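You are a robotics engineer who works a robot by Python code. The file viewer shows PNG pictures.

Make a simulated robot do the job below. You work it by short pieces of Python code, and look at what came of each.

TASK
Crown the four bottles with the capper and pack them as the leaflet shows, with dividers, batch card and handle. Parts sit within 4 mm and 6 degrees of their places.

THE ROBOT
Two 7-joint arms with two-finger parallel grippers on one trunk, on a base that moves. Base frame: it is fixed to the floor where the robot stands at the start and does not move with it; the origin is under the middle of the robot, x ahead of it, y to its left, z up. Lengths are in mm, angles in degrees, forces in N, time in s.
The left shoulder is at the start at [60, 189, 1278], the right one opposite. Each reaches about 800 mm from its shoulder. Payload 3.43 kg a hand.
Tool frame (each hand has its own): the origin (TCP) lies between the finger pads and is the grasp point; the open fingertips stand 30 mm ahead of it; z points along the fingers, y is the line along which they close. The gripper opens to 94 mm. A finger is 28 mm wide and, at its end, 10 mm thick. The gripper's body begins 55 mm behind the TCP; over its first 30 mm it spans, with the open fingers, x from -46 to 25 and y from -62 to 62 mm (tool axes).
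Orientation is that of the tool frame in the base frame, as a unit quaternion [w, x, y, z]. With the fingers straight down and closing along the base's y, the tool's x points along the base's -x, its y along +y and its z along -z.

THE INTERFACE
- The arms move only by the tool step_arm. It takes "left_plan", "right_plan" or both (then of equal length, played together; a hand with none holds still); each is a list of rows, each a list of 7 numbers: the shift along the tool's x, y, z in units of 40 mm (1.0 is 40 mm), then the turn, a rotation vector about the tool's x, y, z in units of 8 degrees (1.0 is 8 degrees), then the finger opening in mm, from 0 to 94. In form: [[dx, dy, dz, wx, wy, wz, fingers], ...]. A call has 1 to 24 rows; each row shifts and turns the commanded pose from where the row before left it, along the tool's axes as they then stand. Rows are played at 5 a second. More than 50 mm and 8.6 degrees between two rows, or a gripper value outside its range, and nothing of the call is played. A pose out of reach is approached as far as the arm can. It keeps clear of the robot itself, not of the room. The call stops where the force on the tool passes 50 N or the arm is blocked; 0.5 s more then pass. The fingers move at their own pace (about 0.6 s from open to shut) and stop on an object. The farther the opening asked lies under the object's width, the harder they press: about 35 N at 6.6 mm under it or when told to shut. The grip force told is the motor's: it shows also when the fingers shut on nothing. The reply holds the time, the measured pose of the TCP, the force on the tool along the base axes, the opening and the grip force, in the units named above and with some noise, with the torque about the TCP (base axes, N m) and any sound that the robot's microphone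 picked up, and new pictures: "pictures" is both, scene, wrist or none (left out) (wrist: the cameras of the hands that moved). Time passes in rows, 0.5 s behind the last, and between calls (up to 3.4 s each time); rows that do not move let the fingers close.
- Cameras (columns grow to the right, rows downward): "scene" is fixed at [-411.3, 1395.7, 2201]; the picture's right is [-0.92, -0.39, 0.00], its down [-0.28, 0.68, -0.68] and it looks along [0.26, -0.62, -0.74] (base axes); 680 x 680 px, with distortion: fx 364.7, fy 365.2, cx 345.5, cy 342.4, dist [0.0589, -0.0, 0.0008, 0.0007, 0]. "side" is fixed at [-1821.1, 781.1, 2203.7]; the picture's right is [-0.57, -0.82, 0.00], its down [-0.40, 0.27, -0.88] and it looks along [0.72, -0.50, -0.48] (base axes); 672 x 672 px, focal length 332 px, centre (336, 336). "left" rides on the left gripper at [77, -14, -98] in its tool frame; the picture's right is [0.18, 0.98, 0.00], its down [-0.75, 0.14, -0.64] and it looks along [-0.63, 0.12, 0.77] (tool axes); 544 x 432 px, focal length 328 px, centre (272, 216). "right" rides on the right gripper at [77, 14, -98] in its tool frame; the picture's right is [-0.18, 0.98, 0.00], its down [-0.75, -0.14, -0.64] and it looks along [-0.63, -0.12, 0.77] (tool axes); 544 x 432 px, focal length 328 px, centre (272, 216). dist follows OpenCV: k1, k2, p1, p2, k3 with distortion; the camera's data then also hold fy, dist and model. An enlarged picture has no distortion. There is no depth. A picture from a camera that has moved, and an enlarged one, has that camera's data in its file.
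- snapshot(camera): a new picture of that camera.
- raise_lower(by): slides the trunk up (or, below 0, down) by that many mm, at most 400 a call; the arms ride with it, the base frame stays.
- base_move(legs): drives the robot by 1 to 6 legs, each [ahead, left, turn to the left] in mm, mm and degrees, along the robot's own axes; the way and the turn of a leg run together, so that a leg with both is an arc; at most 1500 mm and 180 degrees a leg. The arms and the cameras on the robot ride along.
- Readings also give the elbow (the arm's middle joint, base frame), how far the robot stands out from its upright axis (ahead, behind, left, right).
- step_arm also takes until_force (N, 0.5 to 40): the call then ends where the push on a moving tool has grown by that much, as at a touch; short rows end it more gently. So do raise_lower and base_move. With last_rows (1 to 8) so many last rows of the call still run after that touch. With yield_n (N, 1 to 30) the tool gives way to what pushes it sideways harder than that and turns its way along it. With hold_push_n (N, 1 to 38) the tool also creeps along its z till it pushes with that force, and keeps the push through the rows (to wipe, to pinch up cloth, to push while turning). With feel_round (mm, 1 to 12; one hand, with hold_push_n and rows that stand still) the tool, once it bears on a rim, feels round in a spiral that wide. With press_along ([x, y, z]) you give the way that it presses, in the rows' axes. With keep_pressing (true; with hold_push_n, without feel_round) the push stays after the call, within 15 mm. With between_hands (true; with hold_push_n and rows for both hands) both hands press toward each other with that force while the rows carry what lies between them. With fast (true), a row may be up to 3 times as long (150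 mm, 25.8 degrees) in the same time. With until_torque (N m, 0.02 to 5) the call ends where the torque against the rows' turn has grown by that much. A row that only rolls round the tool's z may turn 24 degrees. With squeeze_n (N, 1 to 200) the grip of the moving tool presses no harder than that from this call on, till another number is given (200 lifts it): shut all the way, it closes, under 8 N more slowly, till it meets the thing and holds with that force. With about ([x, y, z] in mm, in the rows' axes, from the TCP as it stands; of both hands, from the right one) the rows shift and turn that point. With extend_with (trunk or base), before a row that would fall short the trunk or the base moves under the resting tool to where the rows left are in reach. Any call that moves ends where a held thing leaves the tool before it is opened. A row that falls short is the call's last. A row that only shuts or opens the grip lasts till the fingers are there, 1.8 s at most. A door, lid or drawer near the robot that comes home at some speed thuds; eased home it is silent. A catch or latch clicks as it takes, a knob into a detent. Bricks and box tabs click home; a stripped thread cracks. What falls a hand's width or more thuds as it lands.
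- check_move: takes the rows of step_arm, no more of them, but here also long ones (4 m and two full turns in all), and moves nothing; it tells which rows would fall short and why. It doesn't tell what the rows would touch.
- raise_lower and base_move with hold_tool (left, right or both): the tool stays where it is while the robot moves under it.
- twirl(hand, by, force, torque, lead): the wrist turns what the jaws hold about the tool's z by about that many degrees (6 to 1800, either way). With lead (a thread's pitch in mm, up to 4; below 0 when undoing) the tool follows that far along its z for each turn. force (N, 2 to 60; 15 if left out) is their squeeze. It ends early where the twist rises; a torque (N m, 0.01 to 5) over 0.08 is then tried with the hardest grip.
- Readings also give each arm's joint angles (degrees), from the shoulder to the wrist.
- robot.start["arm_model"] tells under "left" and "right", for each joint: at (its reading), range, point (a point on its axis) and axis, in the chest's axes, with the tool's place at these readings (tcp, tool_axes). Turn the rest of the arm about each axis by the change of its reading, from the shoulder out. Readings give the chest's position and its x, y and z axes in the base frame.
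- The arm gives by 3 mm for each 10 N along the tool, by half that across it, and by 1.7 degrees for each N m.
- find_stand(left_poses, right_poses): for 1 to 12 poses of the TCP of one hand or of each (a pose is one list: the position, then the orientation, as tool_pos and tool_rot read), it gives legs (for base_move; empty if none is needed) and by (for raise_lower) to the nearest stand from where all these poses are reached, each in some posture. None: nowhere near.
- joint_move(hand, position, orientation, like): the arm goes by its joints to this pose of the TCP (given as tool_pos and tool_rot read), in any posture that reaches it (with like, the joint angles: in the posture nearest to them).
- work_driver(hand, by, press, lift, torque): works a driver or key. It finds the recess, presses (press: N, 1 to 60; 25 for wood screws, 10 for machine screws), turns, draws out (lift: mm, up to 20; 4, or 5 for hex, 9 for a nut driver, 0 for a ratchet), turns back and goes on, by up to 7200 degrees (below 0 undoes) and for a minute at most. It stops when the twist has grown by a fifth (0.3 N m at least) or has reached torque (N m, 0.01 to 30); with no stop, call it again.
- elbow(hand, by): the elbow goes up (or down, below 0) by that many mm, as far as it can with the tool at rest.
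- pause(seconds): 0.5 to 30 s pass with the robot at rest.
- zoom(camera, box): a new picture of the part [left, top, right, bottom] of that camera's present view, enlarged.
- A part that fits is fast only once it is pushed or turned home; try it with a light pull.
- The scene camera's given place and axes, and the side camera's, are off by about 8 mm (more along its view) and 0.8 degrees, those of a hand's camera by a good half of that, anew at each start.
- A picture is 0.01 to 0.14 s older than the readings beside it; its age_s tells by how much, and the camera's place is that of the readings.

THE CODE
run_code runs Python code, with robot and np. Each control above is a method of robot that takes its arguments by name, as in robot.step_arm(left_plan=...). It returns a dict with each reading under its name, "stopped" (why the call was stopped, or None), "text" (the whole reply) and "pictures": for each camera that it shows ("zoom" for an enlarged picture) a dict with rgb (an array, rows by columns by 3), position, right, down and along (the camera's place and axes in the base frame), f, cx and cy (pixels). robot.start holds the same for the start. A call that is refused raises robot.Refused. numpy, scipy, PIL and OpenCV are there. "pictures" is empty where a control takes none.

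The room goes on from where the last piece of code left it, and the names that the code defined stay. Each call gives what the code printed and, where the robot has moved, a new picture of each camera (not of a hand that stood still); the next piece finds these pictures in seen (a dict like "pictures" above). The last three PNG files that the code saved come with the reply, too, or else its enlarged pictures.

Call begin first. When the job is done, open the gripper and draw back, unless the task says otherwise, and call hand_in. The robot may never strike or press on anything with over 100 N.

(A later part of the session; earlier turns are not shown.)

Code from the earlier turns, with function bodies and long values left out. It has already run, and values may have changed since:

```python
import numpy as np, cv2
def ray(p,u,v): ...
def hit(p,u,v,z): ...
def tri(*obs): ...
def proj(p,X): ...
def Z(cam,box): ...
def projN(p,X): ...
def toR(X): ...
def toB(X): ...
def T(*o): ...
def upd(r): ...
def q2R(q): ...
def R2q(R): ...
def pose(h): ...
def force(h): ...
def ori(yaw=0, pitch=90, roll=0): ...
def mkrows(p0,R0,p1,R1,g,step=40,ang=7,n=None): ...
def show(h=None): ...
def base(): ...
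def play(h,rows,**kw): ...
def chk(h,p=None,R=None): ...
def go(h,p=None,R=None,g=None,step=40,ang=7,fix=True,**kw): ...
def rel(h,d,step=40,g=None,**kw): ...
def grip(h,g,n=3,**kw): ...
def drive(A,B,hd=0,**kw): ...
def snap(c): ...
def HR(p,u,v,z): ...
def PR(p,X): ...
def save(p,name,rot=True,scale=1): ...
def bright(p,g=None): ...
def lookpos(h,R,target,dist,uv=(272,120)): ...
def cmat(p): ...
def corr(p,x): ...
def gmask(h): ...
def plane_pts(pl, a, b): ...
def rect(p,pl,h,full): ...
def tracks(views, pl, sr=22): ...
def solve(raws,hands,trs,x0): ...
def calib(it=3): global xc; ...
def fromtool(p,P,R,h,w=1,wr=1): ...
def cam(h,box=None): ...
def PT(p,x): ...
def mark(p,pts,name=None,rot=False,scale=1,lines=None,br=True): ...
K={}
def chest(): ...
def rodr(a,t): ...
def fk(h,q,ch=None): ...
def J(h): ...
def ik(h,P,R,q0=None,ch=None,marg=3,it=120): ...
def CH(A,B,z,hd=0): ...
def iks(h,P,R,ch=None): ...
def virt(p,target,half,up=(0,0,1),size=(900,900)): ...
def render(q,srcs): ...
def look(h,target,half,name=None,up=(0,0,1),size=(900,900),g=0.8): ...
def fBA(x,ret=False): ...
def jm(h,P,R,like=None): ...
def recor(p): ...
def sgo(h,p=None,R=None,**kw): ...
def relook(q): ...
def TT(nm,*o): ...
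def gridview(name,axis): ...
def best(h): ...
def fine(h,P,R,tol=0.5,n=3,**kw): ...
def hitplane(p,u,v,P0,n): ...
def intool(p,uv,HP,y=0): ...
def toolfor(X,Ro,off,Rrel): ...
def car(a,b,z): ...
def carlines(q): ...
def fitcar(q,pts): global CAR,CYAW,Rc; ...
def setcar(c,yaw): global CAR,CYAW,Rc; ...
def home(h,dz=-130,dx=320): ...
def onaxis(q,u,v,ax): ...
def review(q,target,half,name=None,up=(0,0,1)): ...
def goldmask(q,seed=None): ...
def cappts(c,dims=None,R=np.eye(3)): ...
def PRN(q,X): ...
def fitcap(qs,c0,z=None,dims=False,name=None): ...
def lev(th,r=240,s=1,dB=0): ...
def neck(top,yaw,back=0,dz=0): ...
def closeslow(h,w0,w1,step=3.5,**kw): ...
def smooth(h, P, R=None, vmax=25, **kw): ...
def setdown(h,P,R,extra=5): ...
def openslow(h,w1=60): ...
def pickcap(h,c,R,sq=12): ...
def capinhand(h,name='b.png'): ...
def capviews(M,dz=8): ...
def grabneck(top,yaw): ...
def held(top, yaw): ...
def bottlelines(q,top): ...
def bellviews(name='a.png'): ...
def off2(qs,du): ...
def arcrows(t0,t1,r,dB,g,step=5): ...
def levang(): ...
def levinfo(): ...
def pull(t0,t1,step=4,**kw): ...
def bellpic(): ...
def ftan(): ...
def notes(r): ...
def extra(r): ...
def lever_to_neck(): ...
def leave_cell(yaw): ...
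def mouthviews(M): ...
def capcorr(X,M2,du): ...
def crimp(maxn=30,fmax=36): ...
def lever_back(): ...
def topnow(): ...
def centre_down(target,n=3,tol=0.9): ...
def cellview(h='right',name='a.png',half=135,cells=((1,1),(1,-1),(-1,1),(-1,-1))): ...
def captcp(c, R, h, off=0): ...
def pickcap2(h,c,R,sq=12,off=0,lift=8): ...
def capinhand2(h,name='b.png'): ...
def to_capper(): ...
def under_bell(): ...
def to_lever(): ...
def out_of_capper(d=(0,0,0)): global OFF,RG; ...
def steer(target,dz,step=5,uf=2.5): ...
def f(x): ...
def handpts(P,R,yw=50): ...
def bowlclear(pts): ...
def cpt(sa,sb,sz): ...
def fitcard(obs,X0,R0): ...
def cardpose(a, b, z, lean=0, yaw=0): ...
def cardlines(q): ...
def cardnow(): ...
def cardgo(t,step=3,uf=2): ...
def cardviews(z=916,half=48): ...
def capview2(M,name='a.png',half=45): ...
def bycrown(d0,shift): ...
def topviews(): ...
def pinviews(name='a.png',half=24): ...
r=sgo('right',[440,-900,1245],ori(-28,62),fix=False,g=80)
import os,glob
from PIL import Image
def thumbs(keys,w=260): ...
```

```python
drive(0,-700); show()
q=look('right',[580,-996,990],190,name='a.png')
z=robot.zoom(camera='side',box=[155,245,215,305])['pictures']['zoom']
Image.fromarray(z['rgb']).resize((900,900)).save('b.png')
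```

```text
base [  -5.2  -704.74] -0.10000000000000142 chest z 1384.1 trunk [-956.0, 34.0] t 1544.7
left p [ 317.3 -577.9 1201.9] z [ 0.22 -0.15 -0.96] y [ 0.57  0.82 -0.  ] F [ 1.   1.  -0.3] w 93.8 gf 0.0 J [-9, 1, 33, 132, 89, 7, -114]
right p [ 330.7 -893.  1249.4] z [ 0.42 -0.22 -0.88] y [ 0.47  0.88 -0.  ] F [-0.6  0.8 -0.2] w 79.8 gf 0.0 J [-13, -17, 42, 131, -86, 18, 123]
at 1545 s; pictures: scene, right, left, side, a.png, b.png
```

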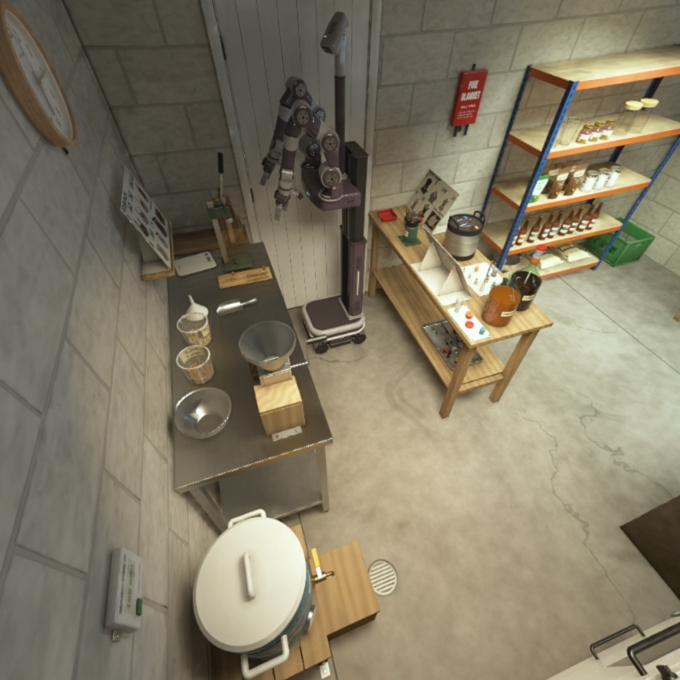

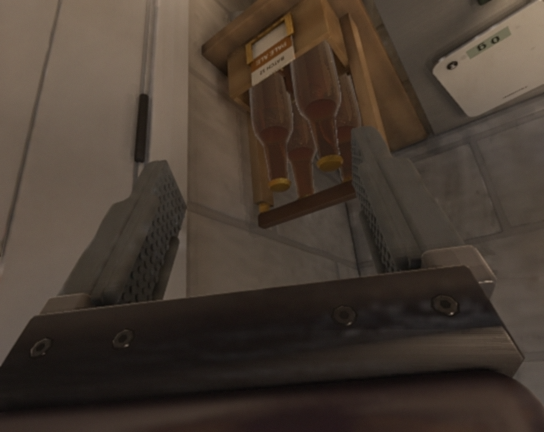

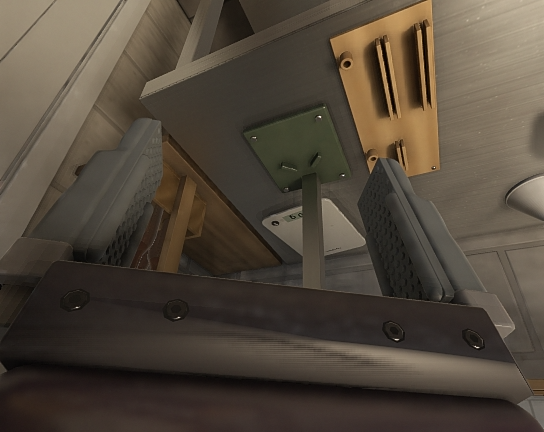

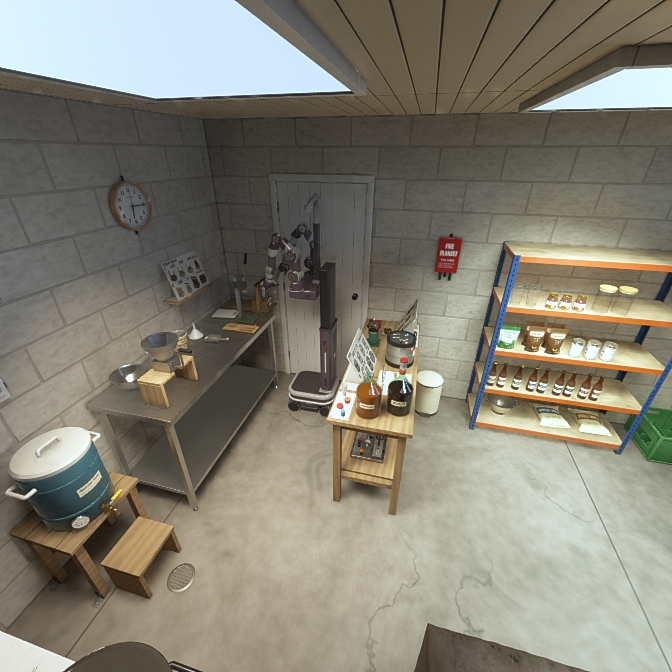

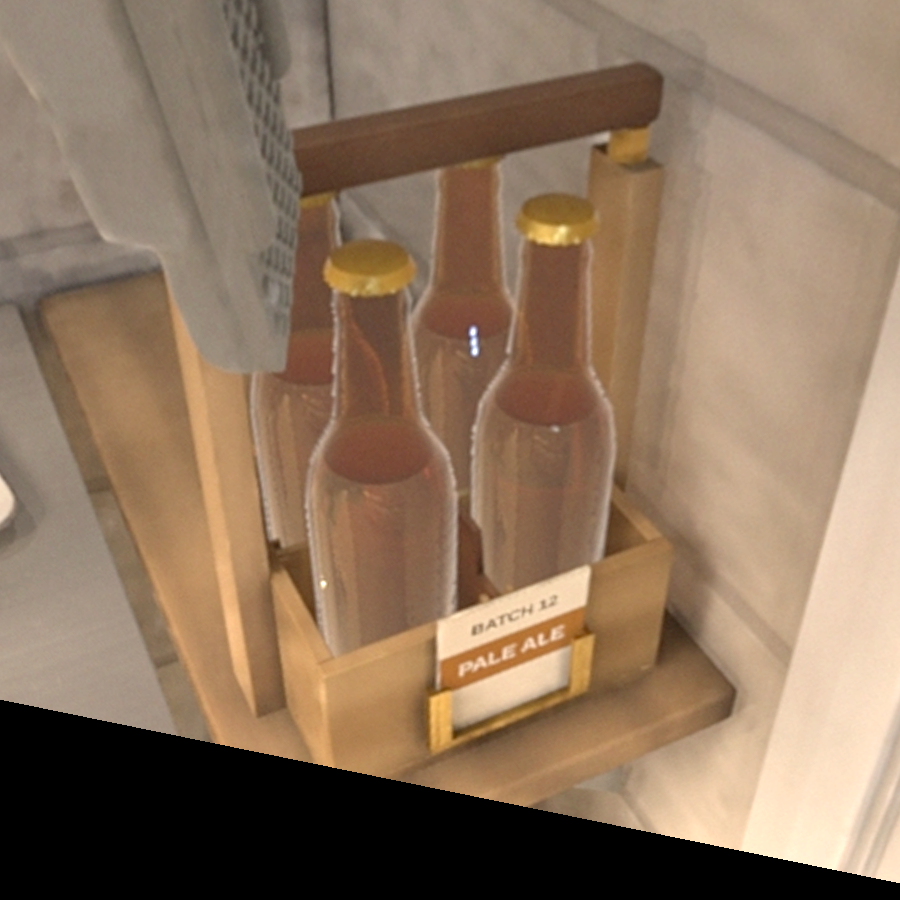

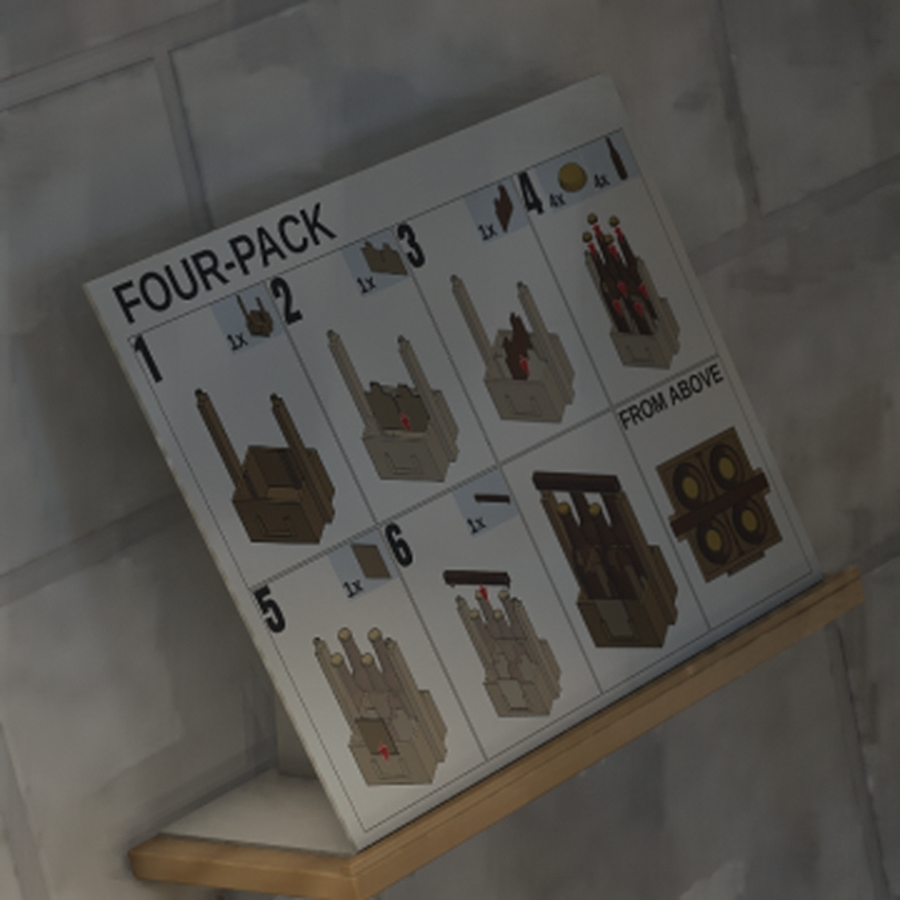

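Request:
hand_in()

```text
Handed in.
```

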